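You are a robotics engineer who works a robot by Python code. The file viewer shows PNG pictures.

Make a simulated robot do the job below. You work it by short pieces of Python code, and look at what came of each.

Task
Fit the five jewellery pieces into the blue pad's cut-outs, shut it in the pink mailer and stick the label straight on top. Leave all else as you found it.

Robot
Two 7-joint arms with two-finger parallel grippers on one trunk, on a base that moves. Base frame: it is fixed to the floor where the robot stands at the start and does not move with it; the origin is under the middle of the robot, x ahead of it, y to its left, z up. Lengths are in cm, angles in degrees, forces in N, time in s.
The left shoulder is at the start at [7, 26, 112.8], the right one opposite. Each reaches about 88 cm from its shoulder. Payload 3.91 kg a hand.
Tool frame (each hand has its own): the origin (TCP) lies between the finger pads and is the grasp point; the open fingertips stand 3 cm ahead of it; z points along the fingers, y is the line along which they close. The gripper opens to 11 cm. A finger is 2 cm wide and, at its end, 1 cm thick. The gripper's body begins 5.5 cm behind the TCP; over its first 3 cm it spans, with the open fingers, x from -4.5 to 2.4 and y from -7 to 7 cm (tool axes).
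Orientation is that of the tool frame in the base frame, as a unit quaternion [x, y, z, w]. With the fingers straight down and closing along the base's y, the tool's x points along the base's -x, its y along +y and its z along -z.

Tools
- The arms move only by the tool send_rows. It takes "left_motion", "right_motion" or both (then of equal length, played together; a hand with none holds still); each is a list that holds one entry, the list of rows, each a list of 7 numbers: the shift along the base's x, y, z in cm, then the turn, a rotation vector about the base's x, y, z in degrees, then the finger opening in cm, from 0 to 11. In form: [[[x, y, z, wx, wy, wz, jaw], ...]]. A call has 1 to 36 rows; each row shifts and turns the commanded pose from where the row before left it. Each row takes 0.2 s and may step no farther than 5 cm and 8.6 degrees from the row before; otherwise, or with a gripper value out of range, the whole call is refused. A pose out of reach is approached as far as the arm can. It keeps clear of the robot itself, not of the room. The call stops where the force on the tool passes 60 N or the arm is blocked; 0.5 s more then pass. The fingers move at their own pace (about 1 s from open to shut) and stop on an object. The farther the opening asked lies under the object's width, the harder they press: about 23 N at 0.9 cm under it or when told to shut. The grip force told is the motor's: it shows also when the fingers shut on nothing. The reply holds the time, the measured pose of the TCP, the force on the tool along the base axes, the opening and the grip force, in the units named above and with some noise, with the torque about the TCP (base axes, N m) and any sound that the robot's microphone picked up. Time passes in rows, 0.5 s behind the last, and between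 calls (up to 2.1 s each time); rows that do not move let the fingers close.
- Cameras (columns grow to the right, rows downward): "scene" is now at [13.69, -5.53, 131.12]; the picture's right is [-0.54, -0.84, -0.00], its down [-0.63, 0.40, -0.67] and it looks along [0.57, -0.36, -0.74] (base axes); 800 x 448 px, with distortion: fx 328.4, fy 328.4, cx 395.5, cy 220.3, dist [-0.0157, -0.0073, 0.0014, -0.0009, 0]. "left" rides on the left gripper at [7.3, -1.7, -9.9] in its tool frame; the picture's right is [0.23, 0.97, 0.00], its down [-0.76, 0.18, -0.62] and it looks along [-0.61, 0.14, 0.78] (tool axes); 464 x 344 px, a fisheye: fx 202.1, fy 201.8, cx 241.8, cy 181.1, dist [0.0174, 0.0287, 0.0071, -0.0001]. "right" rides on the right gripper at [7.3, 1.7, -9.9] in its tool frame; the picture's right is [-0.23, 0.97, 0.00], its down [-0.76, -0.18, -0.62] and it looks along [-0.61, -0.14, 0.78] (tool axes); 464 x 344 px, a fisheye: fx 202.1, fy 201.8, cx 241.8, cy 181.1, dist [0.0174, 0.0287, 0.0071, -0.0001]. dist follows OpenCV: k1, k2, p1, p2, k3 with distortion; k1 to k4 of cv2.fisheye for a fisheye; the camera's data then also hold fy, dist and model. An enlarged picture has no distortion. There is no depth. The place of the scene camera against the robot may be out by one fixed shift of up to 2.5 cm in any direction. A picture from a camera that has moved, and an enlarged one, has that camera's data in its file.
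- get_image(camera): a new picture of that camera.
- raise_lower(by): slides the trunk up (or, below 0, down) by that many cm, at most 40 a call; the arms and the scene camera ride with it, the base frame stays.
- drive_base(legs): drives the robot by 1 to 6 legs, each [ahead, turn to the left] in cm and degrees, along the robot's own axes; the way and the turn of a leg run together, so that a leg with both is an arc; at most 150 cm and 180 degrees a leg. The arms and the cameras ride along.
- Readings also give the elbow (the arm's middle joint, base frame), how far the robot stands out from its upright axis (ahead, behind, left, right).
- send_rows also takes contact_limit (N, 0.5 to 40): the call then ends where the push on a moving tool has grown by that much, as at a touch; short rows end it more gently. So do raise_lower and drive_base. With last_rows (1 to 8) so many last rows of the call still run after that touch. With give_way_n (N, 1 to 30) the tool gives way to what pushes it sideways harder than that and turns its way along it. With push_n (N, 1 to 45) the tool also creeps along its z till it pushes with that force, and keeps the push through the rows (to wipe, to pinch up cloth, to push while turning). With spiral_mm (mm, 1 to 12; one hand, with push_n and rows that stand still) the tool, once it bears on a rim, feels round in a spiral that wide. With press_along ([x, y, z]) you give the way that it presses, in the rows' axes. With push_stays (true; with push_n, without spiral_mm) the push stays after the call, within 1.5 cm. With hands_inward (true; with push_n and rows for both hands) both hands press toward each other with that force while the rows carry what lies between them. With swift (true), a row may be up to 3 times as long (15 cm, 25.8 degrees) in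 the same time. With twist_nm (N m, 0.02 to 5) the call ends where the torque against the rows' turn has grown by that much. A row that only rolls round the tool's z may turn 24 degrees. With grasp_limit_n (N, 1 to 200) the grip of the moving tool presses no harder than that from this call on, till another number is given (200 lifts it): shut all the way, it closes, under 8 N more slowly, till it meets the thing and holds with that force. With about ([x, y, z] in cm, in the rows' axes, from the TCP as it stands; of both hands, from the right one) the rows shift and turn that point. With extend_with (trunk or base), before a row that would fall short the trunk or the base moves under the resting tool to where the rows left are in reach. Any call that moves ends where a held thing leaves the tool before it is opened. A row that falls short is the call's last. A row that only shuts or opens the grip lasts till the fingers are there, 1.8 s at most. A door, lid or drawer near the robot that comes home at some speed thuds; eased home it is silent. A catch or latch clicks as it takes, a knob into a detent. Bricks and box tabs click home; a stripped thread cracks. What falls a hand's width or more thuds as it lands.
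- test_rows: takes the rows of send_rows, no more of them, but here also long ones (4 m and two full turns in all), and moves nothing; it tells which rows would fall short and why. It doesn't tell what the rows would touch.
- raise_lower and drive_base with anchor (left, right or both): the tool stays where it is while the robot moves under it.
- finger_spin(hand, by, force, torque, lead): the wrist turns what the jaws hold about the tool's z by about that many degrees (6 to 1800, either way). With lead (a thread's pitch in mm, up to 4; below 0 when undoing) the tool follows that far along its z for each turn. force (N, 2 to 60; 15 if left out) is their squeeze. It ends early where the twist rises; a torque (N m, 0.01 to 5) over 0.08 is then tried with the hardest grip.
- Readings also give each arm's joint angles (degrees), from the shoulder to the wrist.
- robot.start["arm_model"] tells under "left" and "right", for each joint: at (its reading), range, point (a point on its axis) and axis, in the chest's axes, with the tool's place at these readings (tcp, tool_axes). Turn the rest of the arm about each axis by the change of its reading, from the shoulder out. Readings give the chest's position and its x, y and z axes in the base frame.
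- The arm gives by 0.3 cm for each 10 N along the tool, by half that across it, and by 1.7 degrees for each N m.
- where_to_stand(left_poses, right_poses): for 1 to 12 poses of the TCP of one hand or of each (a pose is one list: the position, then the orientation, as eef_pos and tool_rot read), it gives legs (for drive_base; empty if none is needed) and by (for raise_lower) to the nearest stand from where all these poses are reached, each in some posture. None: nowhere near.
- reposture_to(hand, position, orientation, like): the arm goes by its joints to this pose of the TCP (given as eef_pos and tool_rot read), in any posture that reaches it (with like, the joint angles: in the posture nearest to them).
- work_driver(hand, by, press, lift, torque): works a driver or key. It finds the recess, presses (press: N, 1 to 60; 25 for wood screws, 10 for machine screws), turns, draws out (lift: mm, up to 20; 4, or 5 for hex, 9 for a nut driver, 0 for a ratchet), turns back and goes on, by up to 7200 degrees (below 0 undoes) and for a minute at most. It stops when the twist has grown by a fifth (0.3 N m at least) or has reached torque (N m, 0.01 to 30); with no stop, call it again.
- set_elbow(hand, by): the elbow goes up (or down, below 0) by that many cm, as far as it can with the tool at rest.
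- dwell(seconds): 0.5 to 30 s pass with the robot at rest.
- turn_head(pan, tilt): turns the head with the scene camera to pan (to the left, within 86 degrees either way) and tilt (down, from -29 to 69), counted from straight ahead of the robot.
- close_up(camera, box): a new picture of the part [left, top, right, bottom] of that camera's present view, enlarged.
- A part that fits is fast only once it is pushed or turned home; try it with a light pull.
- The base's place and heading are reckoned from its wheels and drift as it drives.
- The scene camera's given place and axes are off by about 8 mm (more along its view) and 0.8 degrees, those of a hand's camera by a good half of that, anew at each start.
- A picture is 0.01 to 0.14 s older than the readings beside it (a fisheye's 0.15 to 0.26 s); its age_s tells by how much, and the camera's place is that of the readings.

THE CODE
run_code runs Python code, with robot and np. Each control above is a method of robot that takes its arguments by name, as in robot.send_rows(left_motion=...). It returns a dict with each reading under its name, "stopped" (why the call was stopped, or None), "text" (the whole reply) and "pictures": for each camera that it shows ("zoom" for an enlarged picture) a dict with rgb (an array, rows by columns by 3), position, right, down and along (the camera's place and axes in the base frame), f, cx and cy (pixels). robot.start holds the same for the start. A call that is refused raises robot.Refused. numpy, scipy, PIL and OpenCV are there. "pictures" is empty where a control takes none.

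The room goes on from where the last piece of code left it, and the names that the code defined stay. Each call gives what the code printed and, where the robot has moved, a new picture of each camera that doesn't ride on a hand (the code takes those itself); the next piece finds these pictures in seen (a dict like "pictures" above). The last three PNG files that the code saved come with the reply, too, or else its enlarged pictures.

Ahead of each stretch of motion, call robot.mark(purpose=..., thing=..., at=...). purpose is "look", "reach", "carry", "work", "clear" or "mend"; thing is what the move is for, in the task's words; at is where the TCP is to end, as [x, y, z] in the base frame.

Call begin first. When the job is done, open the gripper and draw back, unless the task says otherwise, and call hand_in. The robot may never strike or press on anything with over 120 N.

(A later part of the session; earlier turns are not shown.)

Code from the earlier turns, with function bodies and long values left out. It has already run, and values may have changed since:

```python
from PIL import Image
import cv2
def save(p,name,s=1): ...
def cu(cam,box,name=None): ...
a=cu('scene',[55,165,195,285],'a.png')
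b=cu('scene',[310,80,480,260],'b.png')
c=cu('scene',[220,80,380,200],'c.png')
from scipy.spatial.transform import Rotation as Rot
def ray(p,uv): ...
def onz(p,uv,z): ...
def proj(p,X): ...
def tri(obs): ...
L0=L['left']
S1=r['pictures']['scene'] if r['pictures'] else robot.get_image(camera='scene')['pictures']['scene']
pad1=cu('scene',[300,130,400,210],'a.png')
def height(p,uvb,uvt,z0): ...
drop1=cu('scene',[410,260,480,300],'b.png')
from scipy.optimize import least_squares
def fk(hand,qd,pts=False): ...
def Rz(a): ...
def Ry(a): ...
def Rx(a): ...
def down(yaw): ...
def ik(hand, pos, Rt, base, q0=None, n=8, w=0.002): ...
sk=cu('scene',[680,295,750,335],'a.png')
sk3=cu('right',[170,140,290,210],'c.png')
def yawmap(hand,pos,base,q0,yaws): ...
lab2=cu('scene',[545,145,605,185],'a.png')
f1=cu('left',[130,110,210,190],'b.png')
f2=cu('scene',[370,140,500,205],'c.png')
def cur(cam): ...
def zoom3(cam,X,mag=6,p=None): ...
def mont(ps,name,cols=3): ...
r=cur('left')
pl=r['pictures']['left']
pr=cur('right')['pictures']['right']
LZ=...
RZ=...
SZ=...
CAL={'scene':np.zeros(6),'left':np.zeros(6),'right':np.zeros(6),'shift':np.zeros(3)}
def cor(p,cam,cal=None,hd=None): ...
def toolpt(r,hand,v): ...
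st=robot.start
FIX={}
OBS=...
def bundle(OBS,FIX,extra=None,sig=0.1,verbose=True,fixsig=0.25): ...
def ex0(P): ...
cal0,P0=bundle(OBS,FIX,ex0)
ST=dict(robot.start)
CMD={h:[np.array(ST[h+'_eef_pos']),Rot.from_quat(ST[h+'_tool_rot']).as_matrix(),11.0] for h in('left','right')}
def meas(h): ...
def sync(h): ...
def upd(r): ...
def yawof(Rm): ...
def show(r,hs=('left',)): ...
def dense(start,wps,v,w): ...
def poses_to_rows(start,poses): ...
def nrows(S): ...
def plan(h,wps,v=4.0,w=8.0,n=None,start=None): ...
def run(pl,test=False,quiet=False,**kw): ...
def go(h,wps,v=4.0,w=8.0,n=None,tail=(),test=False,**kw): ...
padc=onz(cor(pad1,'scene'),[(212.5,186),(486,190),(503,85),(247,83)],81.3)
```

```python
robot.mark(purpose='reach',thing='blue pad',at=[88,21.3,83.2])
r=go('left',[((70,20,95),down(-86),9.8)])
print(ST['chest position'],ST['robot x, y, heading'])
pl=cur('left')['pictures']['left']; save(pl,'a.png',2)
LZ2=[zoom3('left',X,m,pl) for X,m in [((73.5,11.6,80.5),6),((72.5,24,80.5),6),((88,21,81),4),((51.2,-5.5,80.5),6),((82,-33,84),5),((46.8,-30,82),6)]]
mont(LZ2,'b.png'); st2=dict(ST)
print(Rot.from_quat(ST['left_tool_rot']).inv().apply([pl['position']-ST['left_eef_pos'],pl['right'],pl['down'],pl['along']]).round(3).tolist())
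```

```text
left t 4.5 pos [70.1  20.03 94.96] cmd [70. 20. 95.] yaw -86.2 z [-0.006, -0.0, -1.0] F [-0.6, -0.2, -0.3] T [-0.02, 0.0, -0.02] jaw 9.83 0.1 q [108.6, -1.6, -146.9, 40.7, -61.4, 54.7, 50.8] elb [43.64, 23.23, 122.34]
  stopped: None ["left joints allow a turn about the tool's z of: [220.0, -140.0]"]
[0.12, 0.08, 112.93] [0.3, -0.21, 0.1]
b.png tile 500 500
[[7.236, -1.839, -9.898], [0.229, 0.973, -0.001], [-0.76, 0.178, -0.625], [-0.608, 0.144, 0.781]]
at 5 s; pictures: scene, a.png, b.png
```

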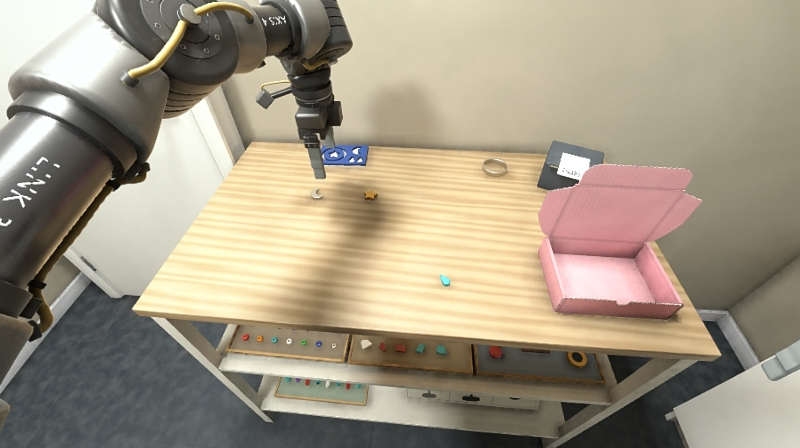

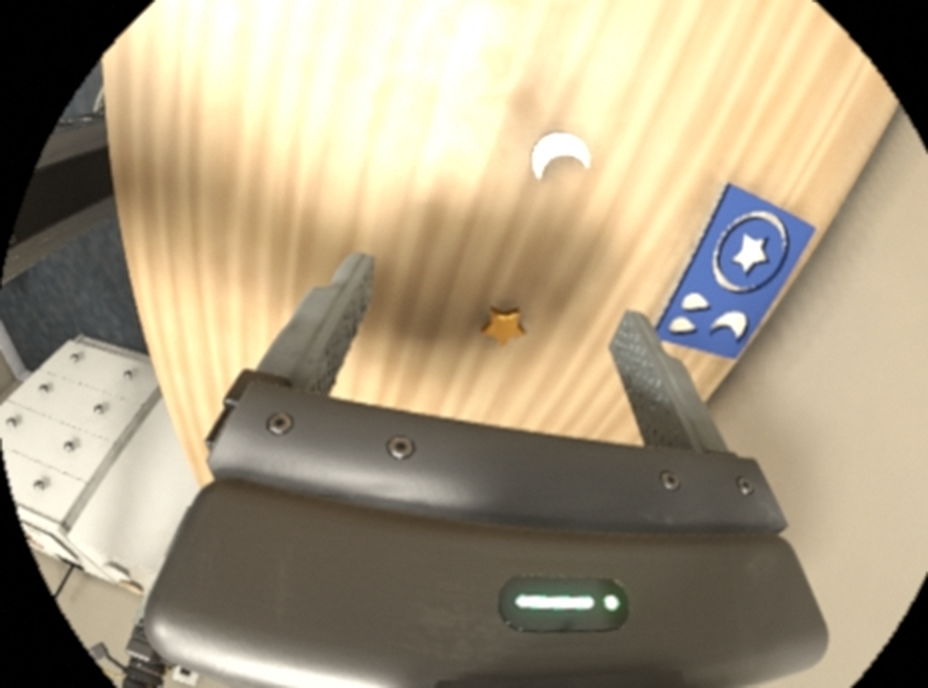

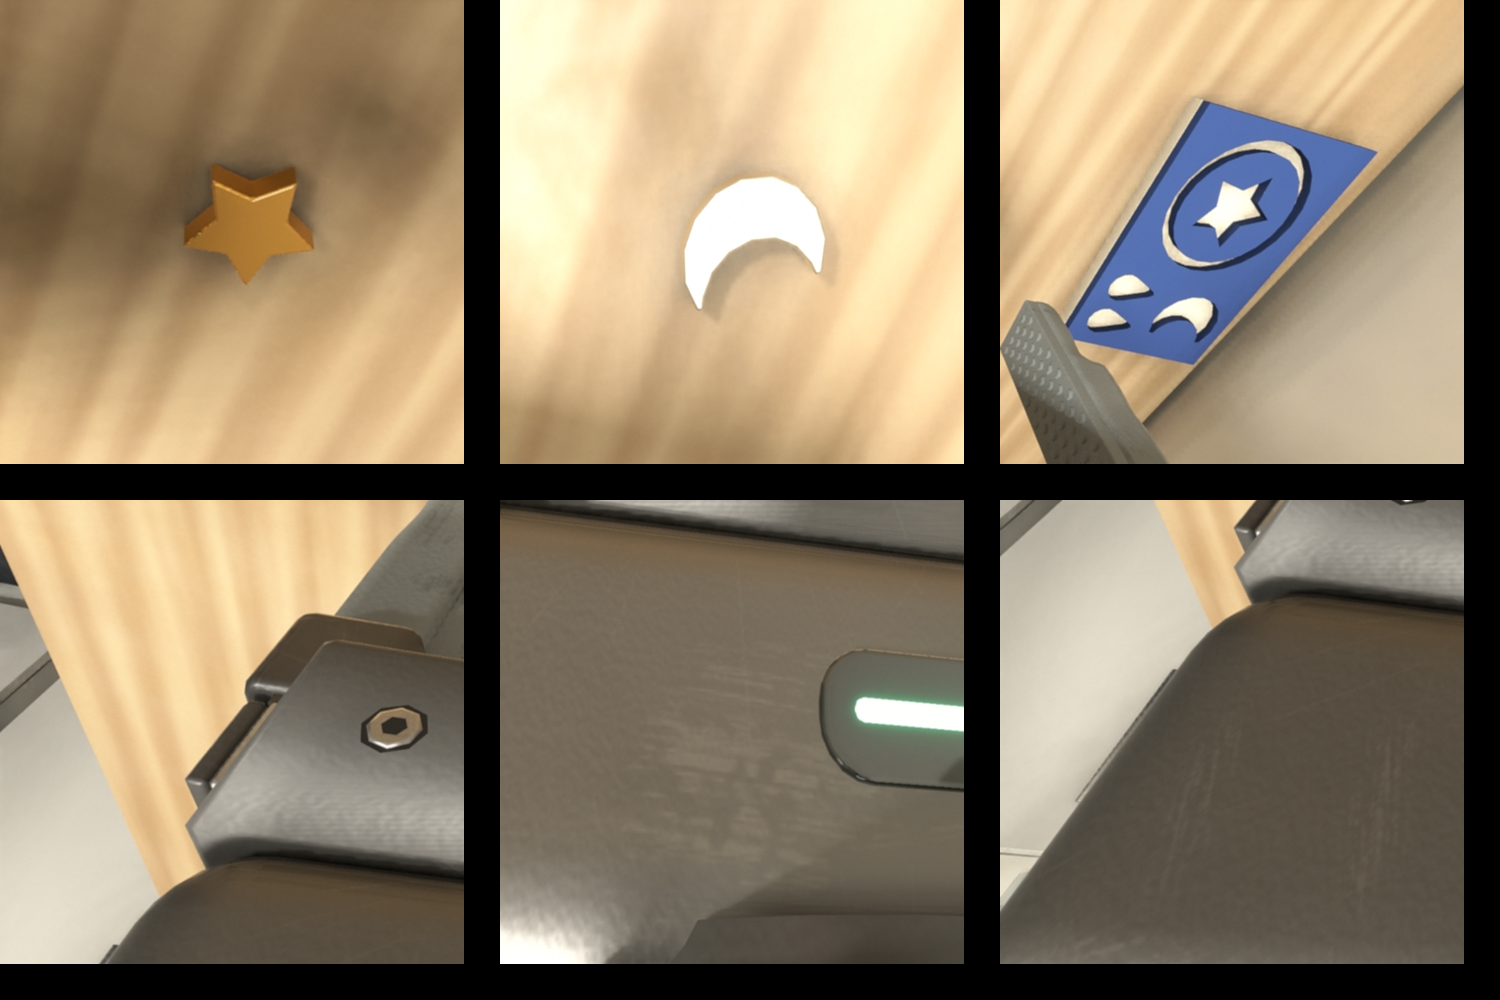

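```python
def mount(h):
    s=-1 if h=='left' else 1
    e=np.array([7.3,1.7*s,0]);e/=np.linalg.norm(e); al=-0.6243*e+np.array([0,0,0.7812]); ri=np.array([-e[1],e[0],0]); dn=np.cross(al,ri)
    return np.array([7.3,1.7*s,-9.9]),np.stack([ri,dn,al],1)
def toolfromcam(p,h):
    t,M=mount(h); Rn=Rot.from_matrix(np.stack([p['right'],p['down'],p['along']],1)).as_matrix(); Rt=Rn@M.T
    return p['position']-Rt@t,Rt
for p in [L0,f1,LZ[0],pl,LZ2[0],cur('left')['pictures']['left']]:
    t,Rt=toolfromcam(p,'left'); print(t,yawof(Rt).round(2),Rt[:,2].round(4).tolist())
print(toolfromcam(RZ[0],'right')[0])
for h,p in(('left',LZ[0]),('right',RZ[0])):
    t,Rt=toolfromcam(p,h)
    for sx in(1,-1):
        for sy in(1,-1): FIX[f'{h}{sx}{sy}']=t+Rt@np.array([sx*1.0,sy*5.5,3])
OBS+=[('left',LZ2[0],(314,249),'s0'),('left',LZ2[0],(246,285),'s1'),('left',LZ2[0],(296,180),'s2'),
('left',LZ2[2],(209,101),'pNL'),('left',LZ2[2],(378,152),'pFL'),('left',LZ2[2],(195,365),'pFR'),('scene',pad1,(212.5,186),'pNL'),('scene',pad1,(247,83),'pFL'),
('left',LZ2[1],(199,311),'m0'),('left',LZ2[1],(319,275),'m1'),('scene',pad1,(249,365),'m0'),('scene',pad1,(226,324),'m1')]
def ex1(P): return ex0(P)+[(P[k][2]-P['pFR'][2])/.03 for k in('pNL','pFL','pNR')]+[(P[k][2]-P['s0'][2])/.03 for k in('s1','s2','m0','m1')]
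cal1,P1=bundle(OBS,FIX,ex1)
```

```text
[ 52.77  -1.46 103.91] 0.04 [-0.0011, -0.0009, -1.0]
[ 52.78  -1.48 103.91] 0.03 [-0.0012, -0.001, -1.0]
[ 52.78  -1.48 103.91] 0.03 [-0.0012, -0.001, -1.0]
[70.   19.96 94.96] -86.08 [-0.004, -0.0004, -1.0]
[70.   19.96 94.96] -86.08 [-0.004, -0.0004, -1.0]
[70.   19.96 94.96] -86.08 [-0.004, -0.0004, -1.0]
[ 33.48 -50.9   93.28]
cost 23.672490379198834
{'scene': array([-0.49, -0.69, -0.21,  0.  , -0.02,  0.17]), 'left': array([-0.09, -0.52, -0.14, -0.52,  0.04, -0.48]), 'right': array([-0.52,  0.28, -0.1 ,  0.02, -0.26,  0.46]), 'shift': array([-0.27, -1.07, -0.22])}
sd [0.12 0.11 0.08 0.19 0.37 0.41 0.12 0.1  0.09 0.05 0.05 0.09 0.18 0.13
 0.1  0.05 0.06 0.08 0.16 0.17 0.53]
bFLb [ 46.35 -24.45  79.72] [0.07 0.08 0.08]
bFLt [ 46.38 -24.25  84.31] [0.07 0.08 0.09]
bFRb [ 46.56 -43.78  79.61] [0.11 0.07 0.1 ]
bFRt [ 46.59 -43.82  84.3 ] [0.1  0.06 0.1 ]
dtip [51.95 -4.72 80.51] [0.08 0.06 0.11]
k0 [  95.25 -126.52    0.  ] [0.43 0.61 0.1 ]
k1 [  95.31 -132.49    0.  ] [0.44 0.64 0.1 ]
k2 [  95.07 -109.2    -0.01] [0.42 0.49 0.1 ]
k3 [ 94.57 -53.98   0.01] [0.39 0.35 0.1 ]
lFL [ 85.09 -33.29  86.91] [0.54 0.35 0.36]
lFR [ 83.03 -38.98  86.91] [0.51 0.41 0.35]
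lNL [ 76.58 -29.82  86.91] [0.43 0.3  0.35]
m0 [71.84 22.78 80.52] [0.05 0.06 0.09]
m1 [74.42 24.45 80.52] [0.06 0.06 0.09]
pFL [92.38 28.04 81.01] [0.13 0.09 0.1 ]
pFR [93.24 15.3  81.01] [0.12 0.09 0.1 ]
pNL [83.52 27.51 81.01] [0.09 0.07 0.1 ]
pNR [84.42 14.57 81.  ] [0.22 0.16 0.1 ]
s0 [74.96 11.59 80.52] [0.05 0.06 0.08]
s1 [73.69 10.   80.53] [0.05 0.06 0.08]
s2 [73.84 13.35 80.52] [0.05 0.06 0.08]
tBL [94.53 49.96 79.61] [0.34 0.2  0.11]
tFL [39.87 49.43 79.61] [0.13 0.17 0.08]
tFR [ 40.82 -50.17  79.54] [0.09 0.06 0.1 ]
[('s', 'bFLt', 1.8), ('l', 'bFLt', 1.9), ('r', 'pNR', 2.1), ('r', 'pFR', 1.5)]
at 5 s; pictures: none, as the robot has not moved
```

```python
CAL.update(cal1)
r=upd(robot.drive_base(legs=[[9.3,-40]],anchor='left')); print(r['text'])
def exact(h): return toolfromcam(cur(h)['pictures'][h],h)
t,Rt=exact('left');print(t,yawof(Rt),Rt[:,2])
```

```text
time: 9.7
left_eef_pos: [70.28, 19.82, 94.85]
left_tool_rot: [0.686, 0.728, -0.002, 0.002]
left_wrist_force: [-0.2, -0.3, 0.4]
left_torque: [-0.02, 0.02, -0.01]
left_gripper_width: 9.83
left_finger_force: 0.0
left_joint angles: [135.8, 63.7, -137.9, 106.5, -79.3, 16.3, 69.8]
left_elbow: [55.23, 38.47, 124.13]
right_eef_pos: [10.13, -62.62, 93.4]
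right_tool_rot: [0.26, 0.966, -0.001, -0.001]
right_wrist_force: [0.1, -0.4, 0.5]
right_torque: [0.03, -0.01, 0.04]
right_gripper_width: 10.99
right_finger_force: 0.1
right_joint angles: [-11.2, 117.8, -0.7, 127.2, -63.2, 14.0, 133.1]
right_elbow: [-11.69, -60.28, 129.37]
trunk travel left (down, up): [-63.8, 30.2]
robot x, y, heading: [6.35, -1.46, -30.4]
stands out: [49.9, 28.4, 67.1, 67.8]
chest position: [6.73, -1.77, 112.78]
chest axes: [[0.8636, -0.5042, -0.0004], [0.5042, 0.8636, 0.0], [0.0003, -0.0002, 1.0]]
head pan, tilt: [4.9, 45.0]
cut short: leg 1
[70.11 19.67 94.84] -86.76592404525445 [ 0. -0. -1.]
at 10 s; pictures: scene
```

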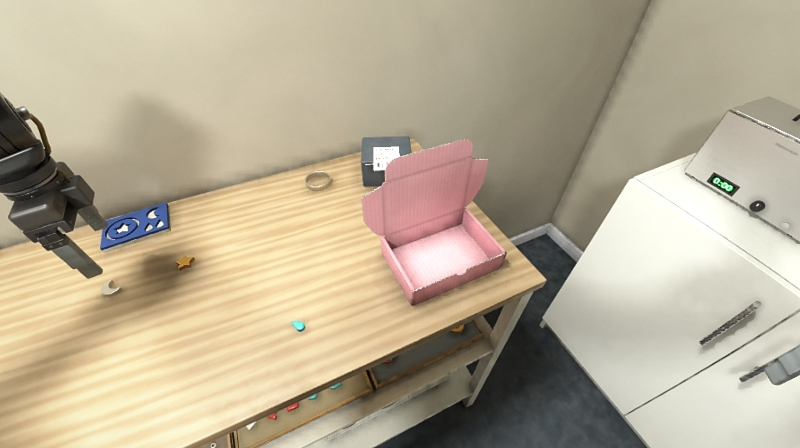

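```python
print(r['stopped'],[k for k in r])
def heading(): a_=ST['chest axes'][0]; return np.degrees(np.arctan2(a_[1],a_[0]))
def pic(cam):
    p=dict(cur(cam)['pictures'][cam]); p['hd']=heading(); return p
def zc(cam,X,mag=6):
    p=dict(zoom3(cam,X,mag,cor(pic(cam),cam))); p['hd']=heading(); p['cam']=cam; return p
def C(p): return cor(p,p['cam'])
def over(p,pts=(),polys=(),s=2):
    pc=C(p); im=cv2.resize(p['rgb'],None,fx=s,fy=s,interpolation=cv2.INTER_CUBIC)
    for X in pts:
        u=(proj(pc,X)+.5)*s-.5; cv2.drawMarker(im,tuple(int(round(x)) for x in u),(255,0,0),cv2.MARKER_CROSS,9,1)
    for k,pl_ in enumerate(polys):
        u=(proj(pc,pl_)+.5)*s-.5; cv2.polylines(im,[np.round(u*16).astype(np.int32)],True,[(255,0,0),(0,255,0),(255,0,255),(0,255,255)][k%4],1,cv2.LINE_AA,4)
    return im
pts=[P1[k] for k in('pFL','pFR','pNL','pNR','s0','s1','s2','m0','m1','bFLb','bFLt','bFRt','bFRb','dtip')]
z1=zc('left',(79,18,80.5),2); z2=zc('scene',(79,18,80.5),4); z3=zc('scene',(50,-25,80.5),3)
Image.fromarray(over(z1,pts[:9])).save('a.png');mont([over(z2,pts[:9],s=1),over(z3,pts[9:],s=1)],'b.png',1)
go('left',[((88.4,21.3,88),down(-86),9.8),((88.4,21.3,83),None,9.8)],test=True)
for tilt in (0,10,15,20,25):
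    Rg=Rz(-31)@Ry(-tilt)@down(-180)
    print(tilt,end=' ');go('left',[((86.4,-18.7,83.3),Rg,9)],test=True)
```

```text
None ['stopped', 'text', 'time', 'left_eef_pos', 'left_tool_rot', 'left_wrist_force', 'left_torque', 'left_gripper_width', 'left_finger_force', 'left_joint angles', 'left_elbow', 'right_eef_pos', 'right_tool_rot', 'right_wrist_force', 'right_torque', 'right_gripper_width', 'right_finger_force', 'right_joint angles', 'right_elbow', 'trunk travel left (down, up)', 'robot x, y, heading', 'stands out', 'chest position', 'chest axes', 'head pan, tilt', 'cut short', 'pictures']
b.png tile 800 500
8 rows: every row is in reach
0 18 rows: left hand would fall short: row 15, 16, 17, 18 (row 15: joint 3 at its end (1 is at the shoulder); short by 2.3 cm and 6.0 degrees; no clear posture reaches the last pose from here; it does with the base 10.0 cm ahead and 0.0 to the left; it does with the tool turned by [-16.0, -26.0, 0.0] degrees about the base axes; with extend_with the robot looks for a place from which the rows are in reach)
10 18 rows: left hand would fall short: row 17, 18 (row 17: joint 3 at its end (1 is at the shoulder); short by 1.8 cm and 4.0 degrees; another posture of the arm reaches the last pose; with extend_with the robot looks for a place from which the rows are in reach)
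15 18 rows: every row is in reach
20 18 rows: every row is in reach
25 18 rows: every row is in reach
at 10 s; pictures: scene, a.png, b.png
```

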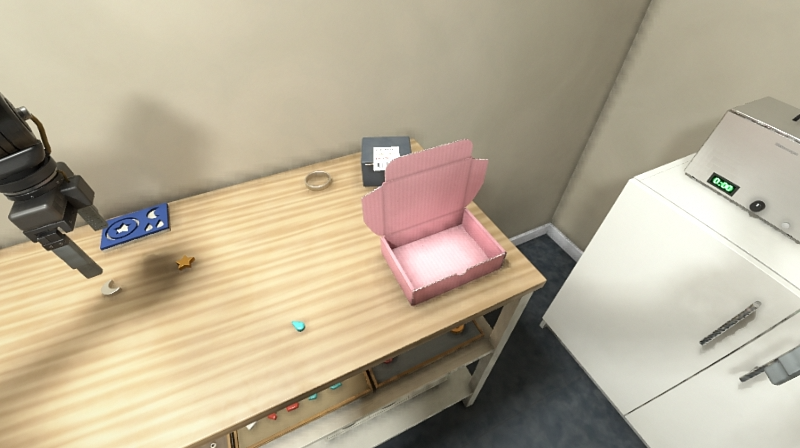

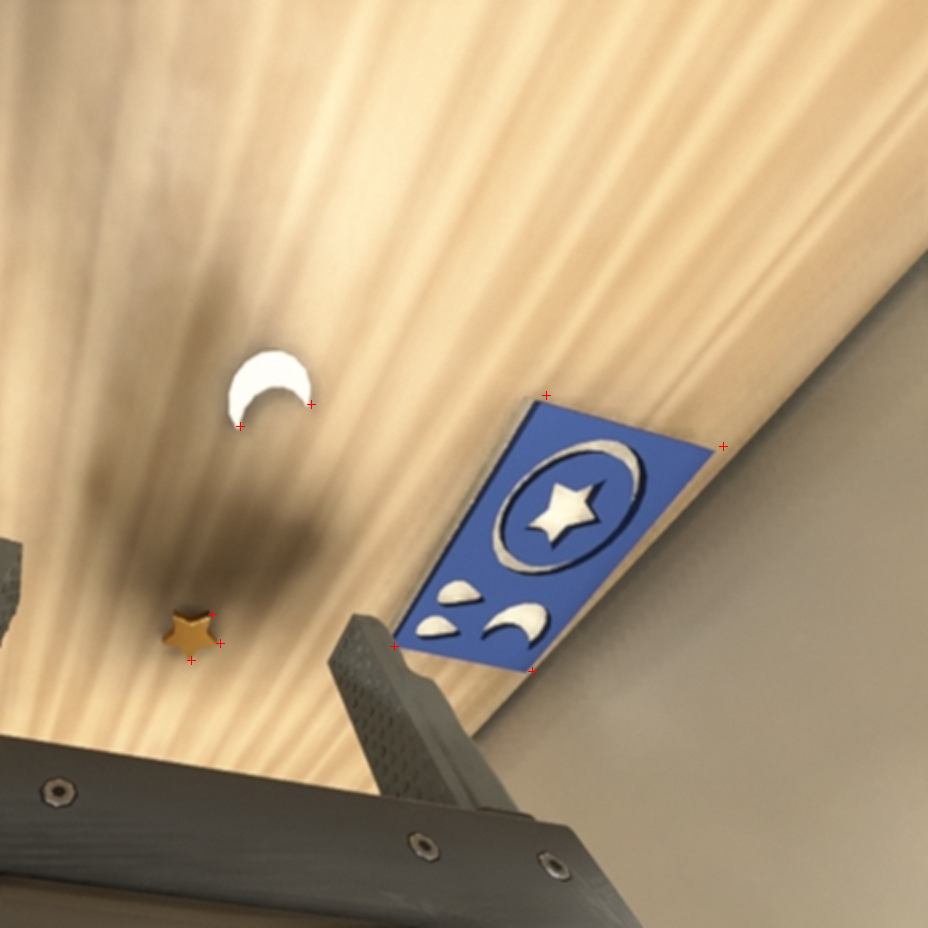

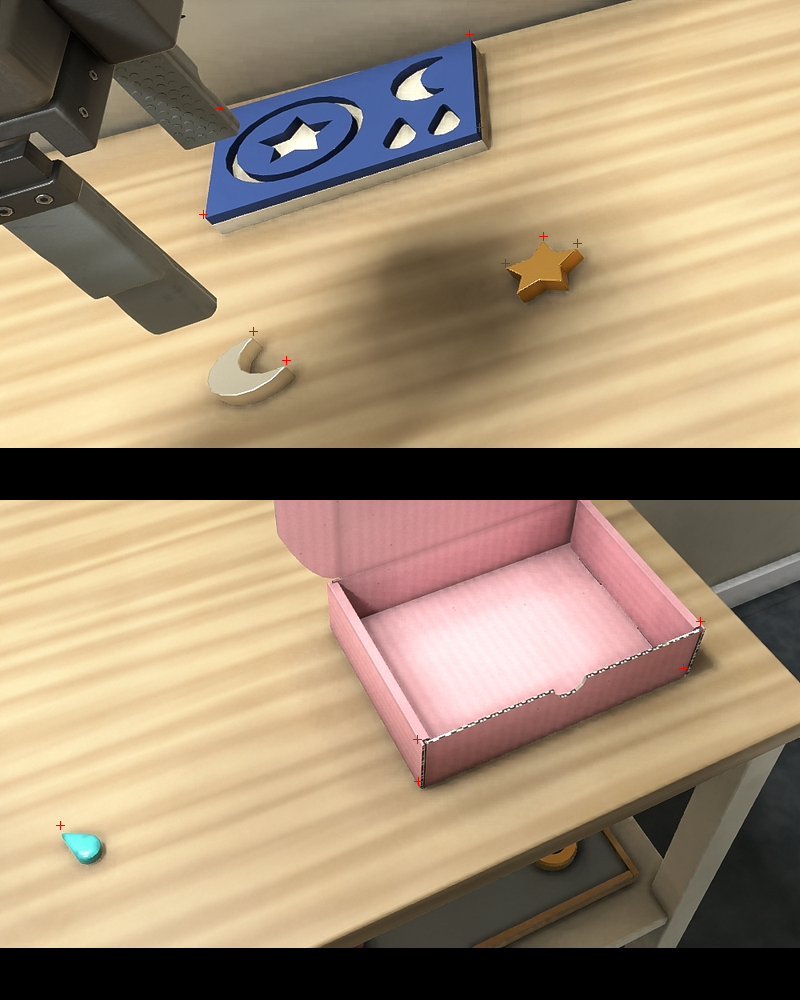

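```python
zz=[zc('left',(88,21,81),4),zc('left',(88,27,81),7),zc('left',(88,15,81),7),zc('left',(73.5,11.6,80.5),8),zc('left',(72.5,24,80.5),8)]
mont([over(z,pts[:9],s=1) for z in zz],'a.png')
for z in zz+[z1]: print(z['f'],z['cx'],z['cy'],z['position'])
print(onz(C(z1),[(541/2,401/2),(714/2,451/2),(527/2,671/2)],81.01))
```

```text
a.png tile 500 500
480.5 -163.4 376.0 [ 67.99  26.91 104.7 ]
700.2 -437.2 596.7 [ 67.99  26.91 104.7 ]
1060.9 -389.4 295.4 [ 67.99  26.91 104.7 ]
1568.7 133.6 377.8 [ 67.99  26.91 104.7 ]
1168.9 -15.0 905.3 [ 67.99  26.91 104.7 ]
254.0 82.5 341.1 [ 67.99  26.91 104.7 ]
[[83.51 27.27 81.01]
 [92.22 27.76 81.01]
 [93.02 15.18 81.01]]
at 10 s; pictures: a.png
```

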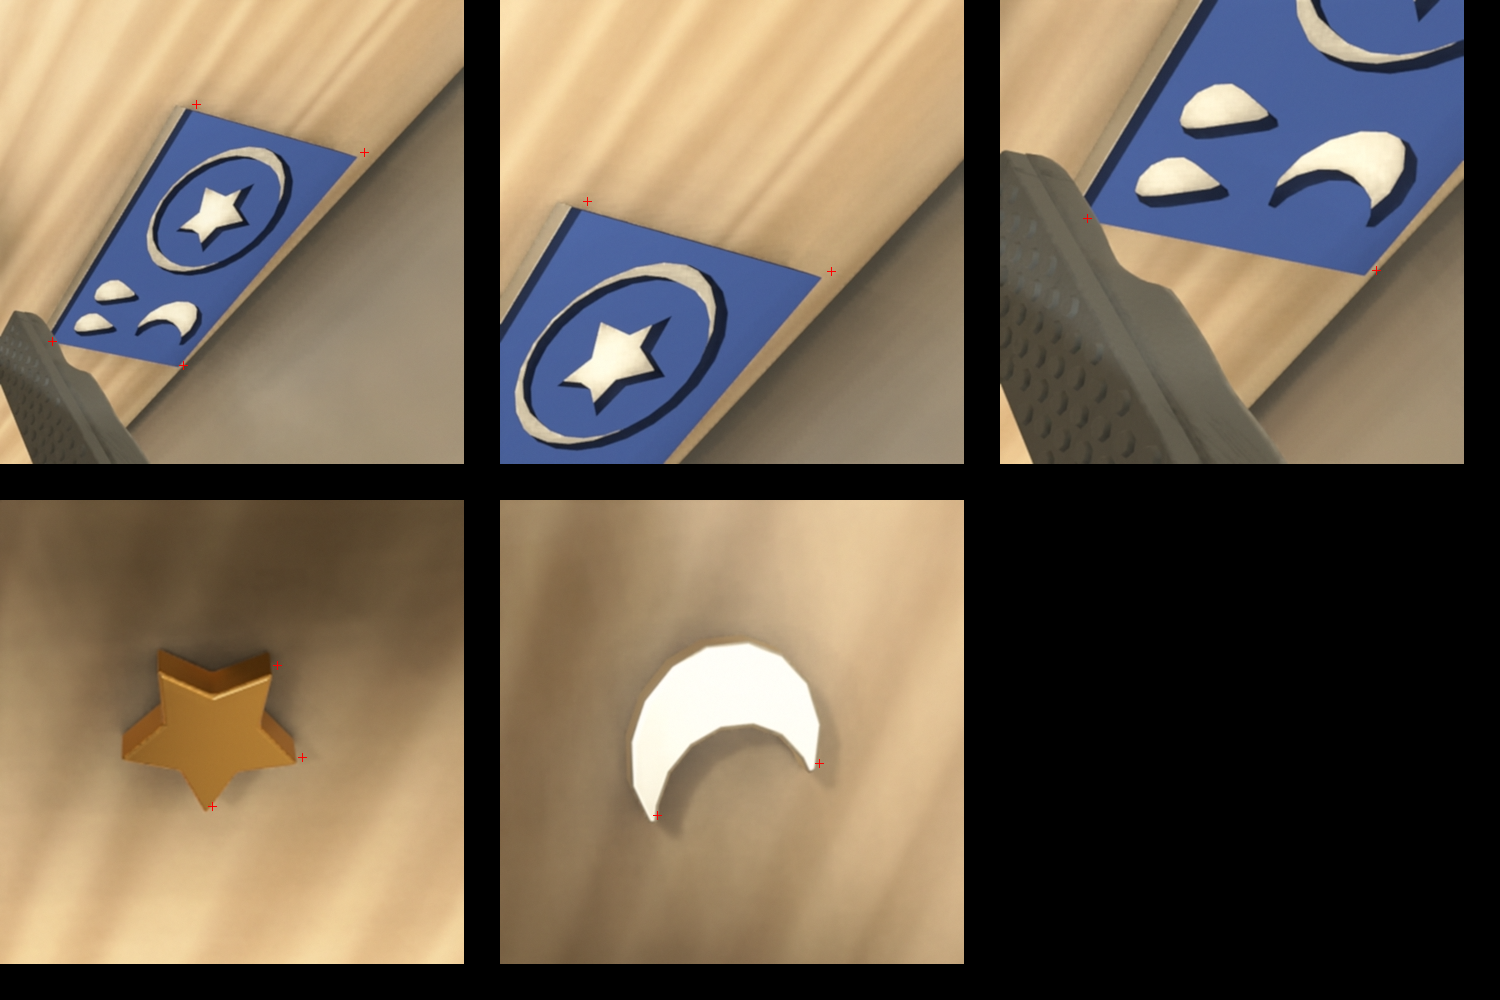

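```python
def sync(h):
    CMD[h][0],CMD[h][1]=exact(h)
def show(r,hs=('left',)):
    for h in hs:
        p,Rm=exact(h)
        print(h,'t',ST['time'],'pos',p,'cmd',CMD[h][0],'yaw %.1f'%yawof(Rm),'z',Rm[:,2].round(3).tolist(),'F',ST[h+'_wrist_force'],'T',ST[h+'_torque'],'jaw',ST[h+'_gripper_width'],ST[h+'_finger_force'],'q',ST[h+'_joint angles'],'elb',ST[h+'_elbow'],'chest',ST['chest position'])
    known=('time','left_','right_','trunk','robot x','stands','chest','head pan')
    ex=[l for l in r['text'].split('\n') if not l.startswith(known)]
    if r['stopped'] or ex: print('  stopped:',r['stopped'],ex)
sync('left')
r=go('left',[((84,21,90),down(-86.5),9.8),((87.4,21.2,86.5),down(-86.5),9.8)])
def tips(h,w=None):
    t,Rt=exact(h); w=ST[h+'_gripper_width'] if w is None else w
    return [t+Rt@np.array([sx,sy*w/2,3]) for sx,sy in((1,1),(-1,1),(-1,-1),(1,-1))]
z1=zc('left',(88,21,81),2.2); z2=zc('scene',(88,21,85),3)
Image.fromarray(over(z1,pts[:4]+tips('left'))).save('a.png');Image.fromarray(over(z2,pts[:4]+tips('left'))).save('b.png')
```

```text
left t 11.4 pos [87.52 21.23 86.73] cmd [87.4 21.2 86.5] yaw -86.7 z [0.001, -0.001, -1.0] F [-0.3, 0.2, -0.5] T [0.0, 0.04, 0.01] jaw 9.83 0.1 q [102.6, 43.0, -135.1, 42.4, -70.5, 32.9, 35.1] elb [63.09, 23.36, 116.99] chest [6.81, -1.76, 112.87]
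  stopped: None ["left joints allow a turn about the tool's z of: [210.0, -150.0]"]
at 11 s; pictures: scene, a.png, b.png
```

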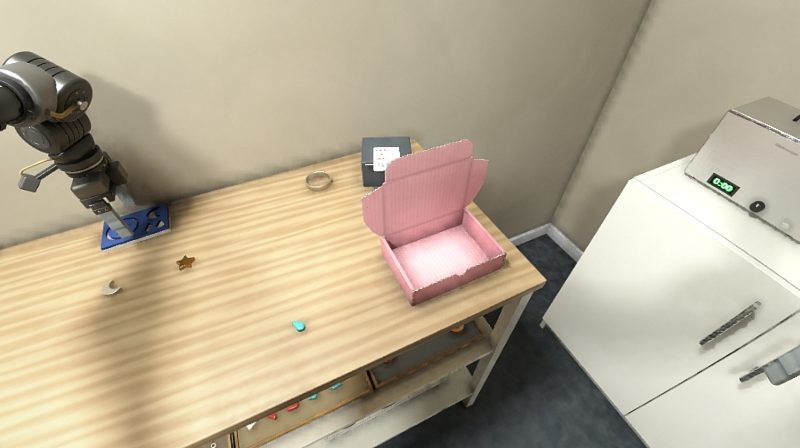

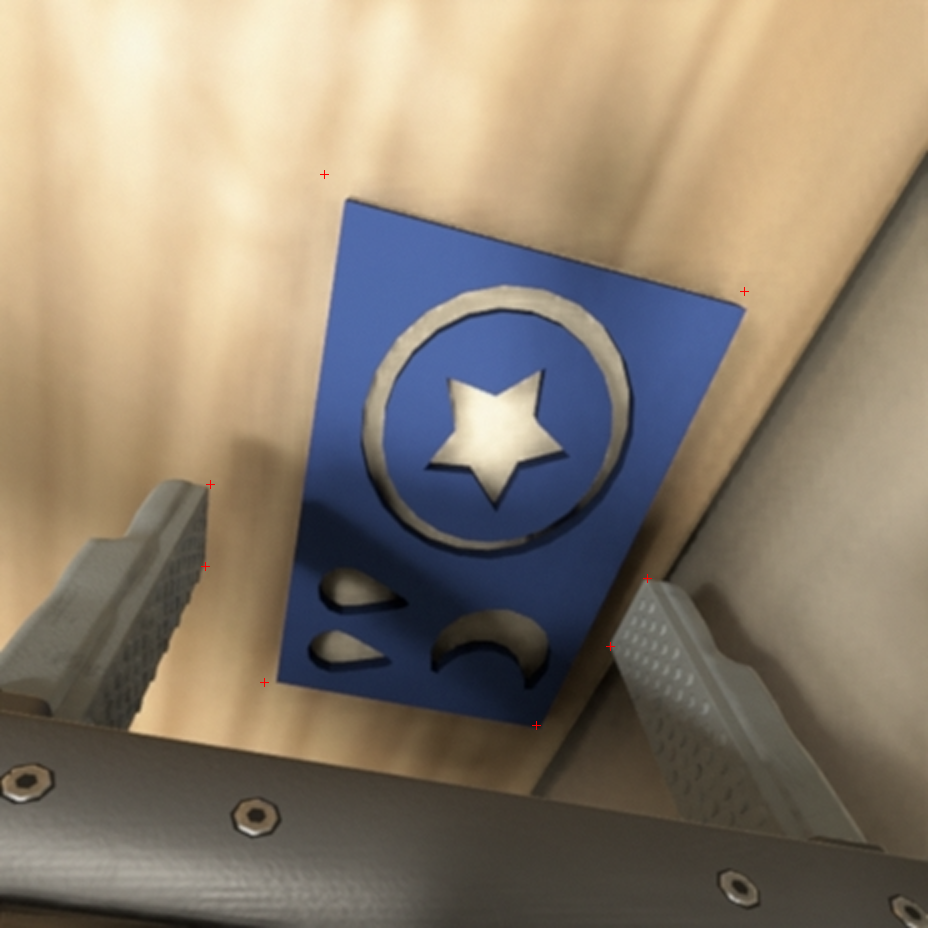

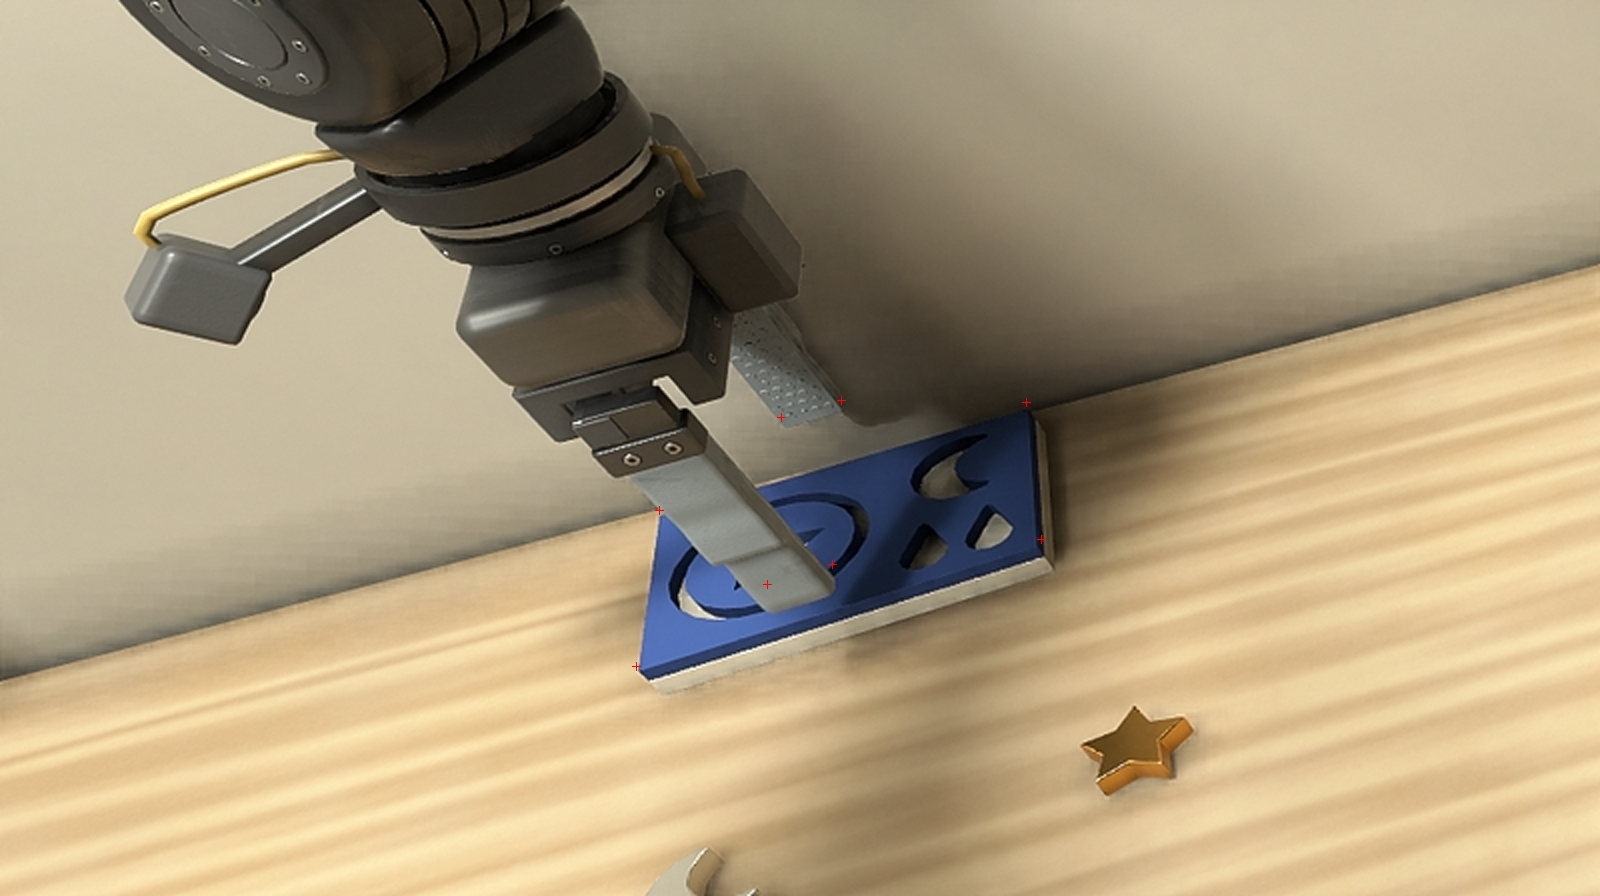

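```python
def h2(uv,s=2): return ((uv[0]+.5)/s-.5,(uv[1]+.5)/s-.5)
zA=z1
for n,ob in dict(NL=[(zz[1],(80,209)),(zA,h2((346,202)))],FL=[(zz[1],(322,278)),(zA,h2((746,310)))],FR=[(zz[2],(366,276)),(zA,h2((540,728)))]).items():
    print(n,tri([(C(p),uv) for p,uv in ob]))
zB=[zc('left',X,m) for X,m in [((88.3,23.3,80.5),4),((86.5,17.2,80.5),7),((90.7,17.2,80.5),7),((83.8,27.3,80.5),7),((92.6,27.8,80.5),7),((92.4,21.5,83.7),7)]]
mont(zB,'a.png')
```

```text
NL (array([83.98, 27.21, 80.28]), array([0.07, 0.07]))
FL (array([92.91, 27.76, 80.43]), array([0.04, 0.04]))
FR (array([93.71, 14.77, 80.46]), array([0.02, 0.02]))
a.png tile 500 500
at 11 s; pictures: a.png
```

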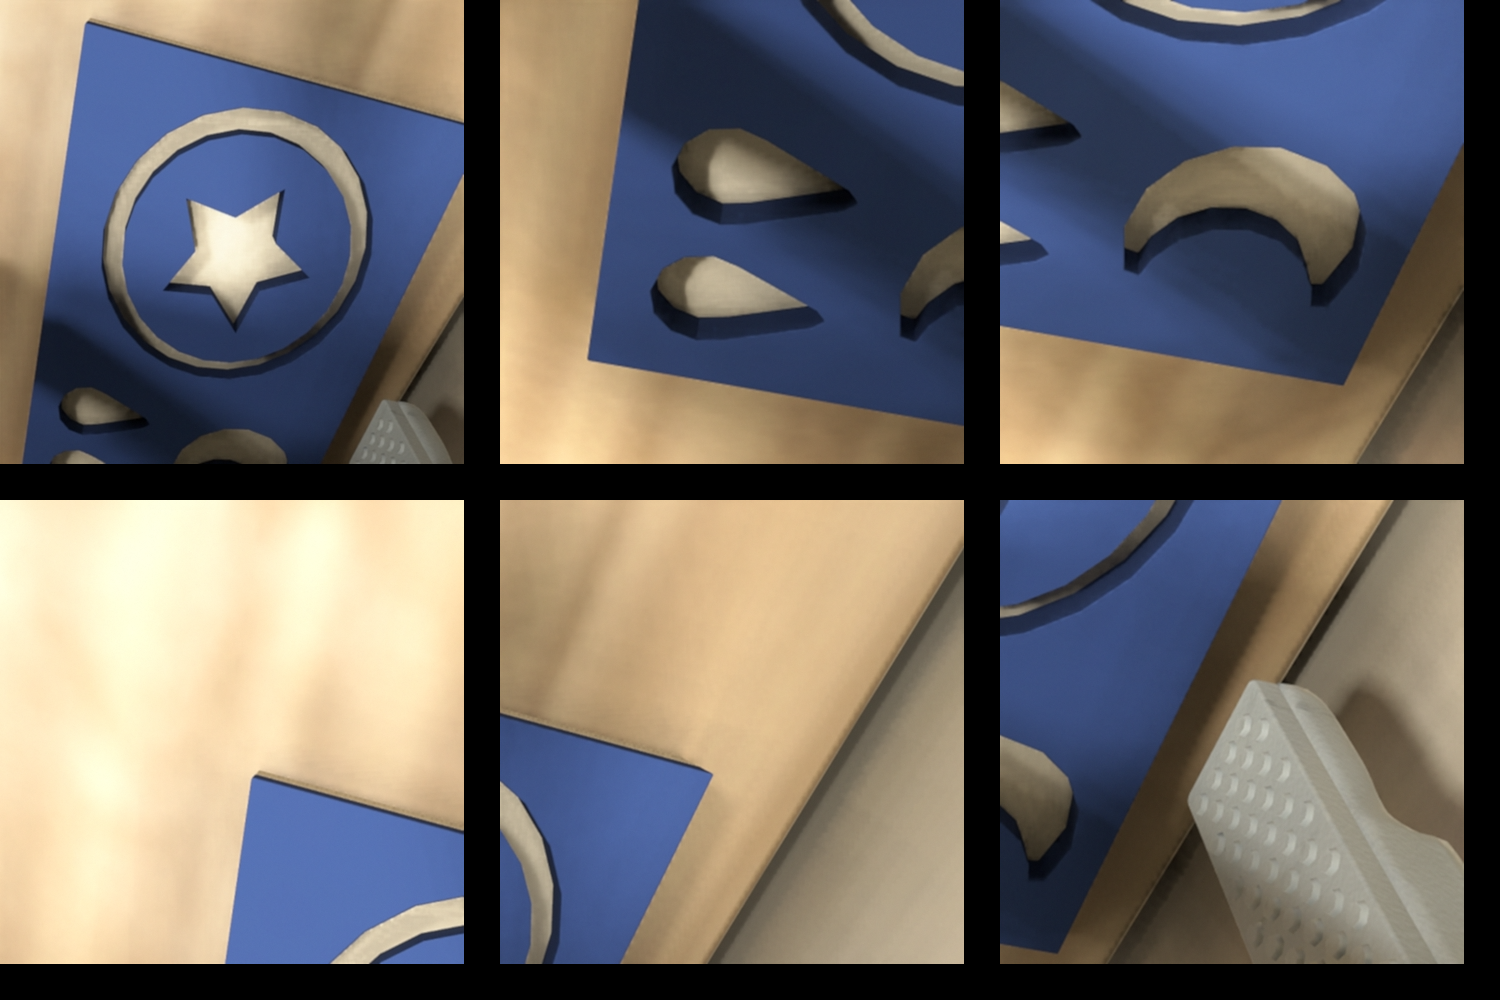

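```python
cobs=[(zB[3],(252,278)),(zB[4],(213,274)),(zB[2],(344,385)),(zB[1],(87,359))] # NL FL FR NR
PADC=np.array([[-4.5,6.5,0],[4.5,6.5,0],[4.5,-6.5,0],[-4.5,-6.5,0]])
for z in(80.3,80.5):
    Q=np.array([onz(C(p),uv,z) for p,uv in cobs]); print(z,np.linalg.norm(Q-np.roll(Q,-1,0),axis=1),Q.mean(0),np.linalg.norm(Q[0]-Q[2]),np.linalg.norm(Q[1]-Q[3]))
def pnp(obs,M,x0,tilt=False,z=None):
    rs=[(C(p)['position'],ray(C(p),uv)) for p,uv in obs]
    def T(x): 
        Rm=(Rx(x[4])@Ry(x[5]) if tilt else np.eye(3))@Rz(x[3]); return np.array(M)@Rm.T+[x[0],x[1],x[2] if z is None else z]
    def f(x): return np.concatenate([np.cross(X-o,d) for X,(o,d) in zip(T(x),rs)])
    r=least_squares(f,list(x0)+([0,0] if tilt else [])); x=r.x.copy()
    if z is not None: x[2]=z
    return x,np.linalg.norm(r.fun.reshape(-1,3),axis=1)
print(pnp(cobs,PADC,[88,21,80.4,3.5],True)); PP,e=pnp(cobs,PADC,[88,21,80.4,3.5]);print(PP,e)
print('table edge',onz(C(zB[4]),[(463,48),(208,463)],PP[2]-1.4))
Q=np.array([onz(C(p),uv,PP[2]) for p,uv in cobs]); Hm=cv2.getPerspectiveTransform(np.float32(Q[:,:2]-PP[:2]),np.float32(PADC[:,:2]))
def inpad(p,uv): return cv2.perspectiveTransform((onz(C(p),uv,PP[2])[:,:2]-PP[:2]).reshape(-1,1,2),Hm).reshape(-1,2)
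stc=inpad(zB[0],[(186,198),(285,189),(308,277),(235,331),(164,290)]);print('star',stc,stc.mean(0),np.linalg.norm(stc-stc.mean(0),axis=1),np.degrees(np.arctan2(*(stc-stc.mean(0)).T[::-1])))
sti=inpad(zB[0],[(236,217),(274,236),(256,283),(210,287),(194,248)]);print(np.linalg.norm(sti-stc.mean(0),axis=1))
def ortho(p,c,size,z,yaw=0,ppc=60):
    # top view: up = +x of the frame, left = +y
    n=int(size[0]*ppc),int(size[1]*ppc); ii,jj=np.mgrid[:n[0],:n[1]]
    L_=np.stack([(n[0]/2-ii)/ppc,(n[1]/2-jj)/ppc,0*ii],-1).reshape(-1,3)@Rz(yaw).T+[c[0],c[1],z]
    pc=C(p);X=L_-pc['position'];w=X@pc['along']
    u=(X@pc['right']/w*pc['f']+pc['cx']).reshape(n).astype(np.float32);v=(X@pc['down']/w*pc['f']+pc['cy']).reshape(n).astype(np.float32)
    return cv2.remap(p['rgb'],u,v,cv2.INTER_CUBIC)
zC=zc('left',(88.6,17.2,80.5),4.5)
cc=PP[:3]+Rz(PP[3])@[0,-4,0]
im=ortho(zC,cc,(10,6),PP[2],PP[3],100); Image.fromarray(np.clip(255*(im/255.)**.6,0,255).astype(np.uint8)).save('a.png')
mont([ortho(zz[3],(73.2,11.6),(5,5),79.95,0,100),ortho(zz[4],(72.5,24.5),(5,5),79.95,0,100),ortho(zc('scene',(50.5,-5.5,80),10),(50.5,-5.5),(5,5),80.3,0,100)],'b.png')
```

```text
80.3 [ 9.06 13.15  9.06 13.12] [88.89 20.89 80.3 ] 15.960459528981195 15.95339106428647
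80.5 [ 8.95 12.99  8.95 12.97] [88.84 20.98 80.5 ] 15.769559392036529 15.762575471955058
(array([88.86, 20.96, 80.43,  3.55, -0.24, -0.03]), array([0.  , 0.01, 0.02, 0.01]))
[88.86 20.96 80.45  3.58] [0.01 0.02 0.02 0.01]
table edge [[95.46 31.47 79.05]
 [95.52 24.7  79.05]]
star [[-1.59  3.69]
 [ 0.62  4.39]
 [ 1.93  2.54]
 [ 0.58  0.72]
 [-1.55  1.4 ]] [-0.    2.55] [1.95 1.94 1.93 1.91 1.93] [ 144.33   71.36   -0.3   -72.26 -143.48]
[1.03 1.06 0.83 0.91 1.09]
b.png tile 500 500
at 11 s; pictures: a.png, b.png
```

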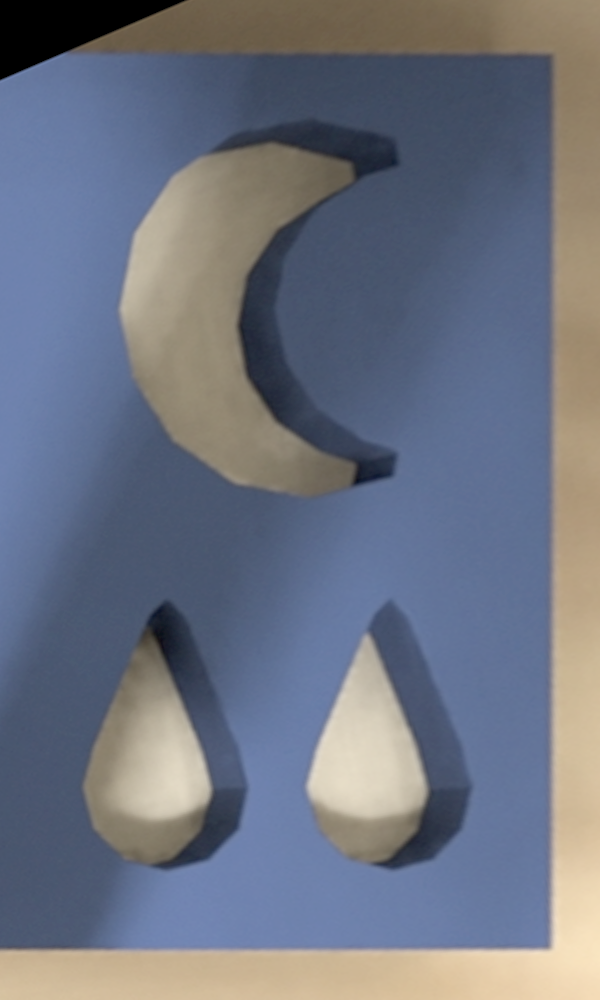

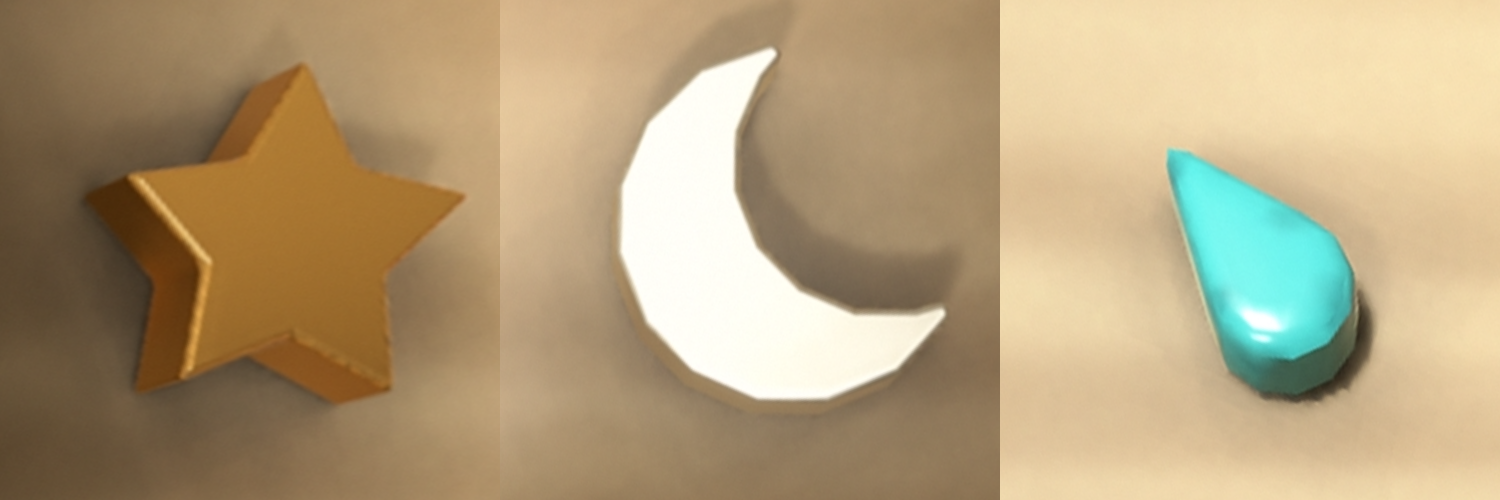

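```python
def off(h): return CMD[h][0]-exact(h)[0]
o=off('left'); g=np.array([PP[0],PP[1],82.4])+o*[1,1,0.5]; Rg=down(PP[3]-90+0.2)
r=go('left',[(g+[0,0,2.6],Rg,9.8,1.0),(g,Rg,9.8)],v=1.0,contact_limit=6)
if not r['stopped']:
    r=run({'left':[(g,Rg,8.0)]},grasp_limit_n=15)
z1=zc('left',(88,21,81),2); Image.fromarray(over(z1,tips('left'),[PADC@Rz(PP[3]).T+PP[:3]])).save('a.png')
z2=zc('scene',(86,21,81),6); save(z2,'b.png')
```

```text
left t 13.9 pos [88.77 20.79 83.08] cmd [88.77 20.79 83.08] yaw -86.1 z [0.001, -0.001, -1.0] F [-0.1, 0.4, 0.1] T [-0.01, 0.0, 0.02] jaw 9.82 0.0 q [95.2, 38.3, -138.2, 32.0, -65.8, 39.5, 34.9] elb [63.78, 20.35, 113.16] chest [6.79, -1.75, 112.86]
  stopped: stopped in row 7 (left hand): the force on the tool changed by as much as was asked; the commanded pose now lies on the row's line, as far along as the tool got ["left joints allow a turn about the tool's z of: [210.0, -150.0]", "stopped in row 7 (left hand): the force on the tool changed by as much as was asked; the commanded pose now lies on the row's line, as far along as the tool got"]
at 14 s; pictures: scene, a.png, b.png
```

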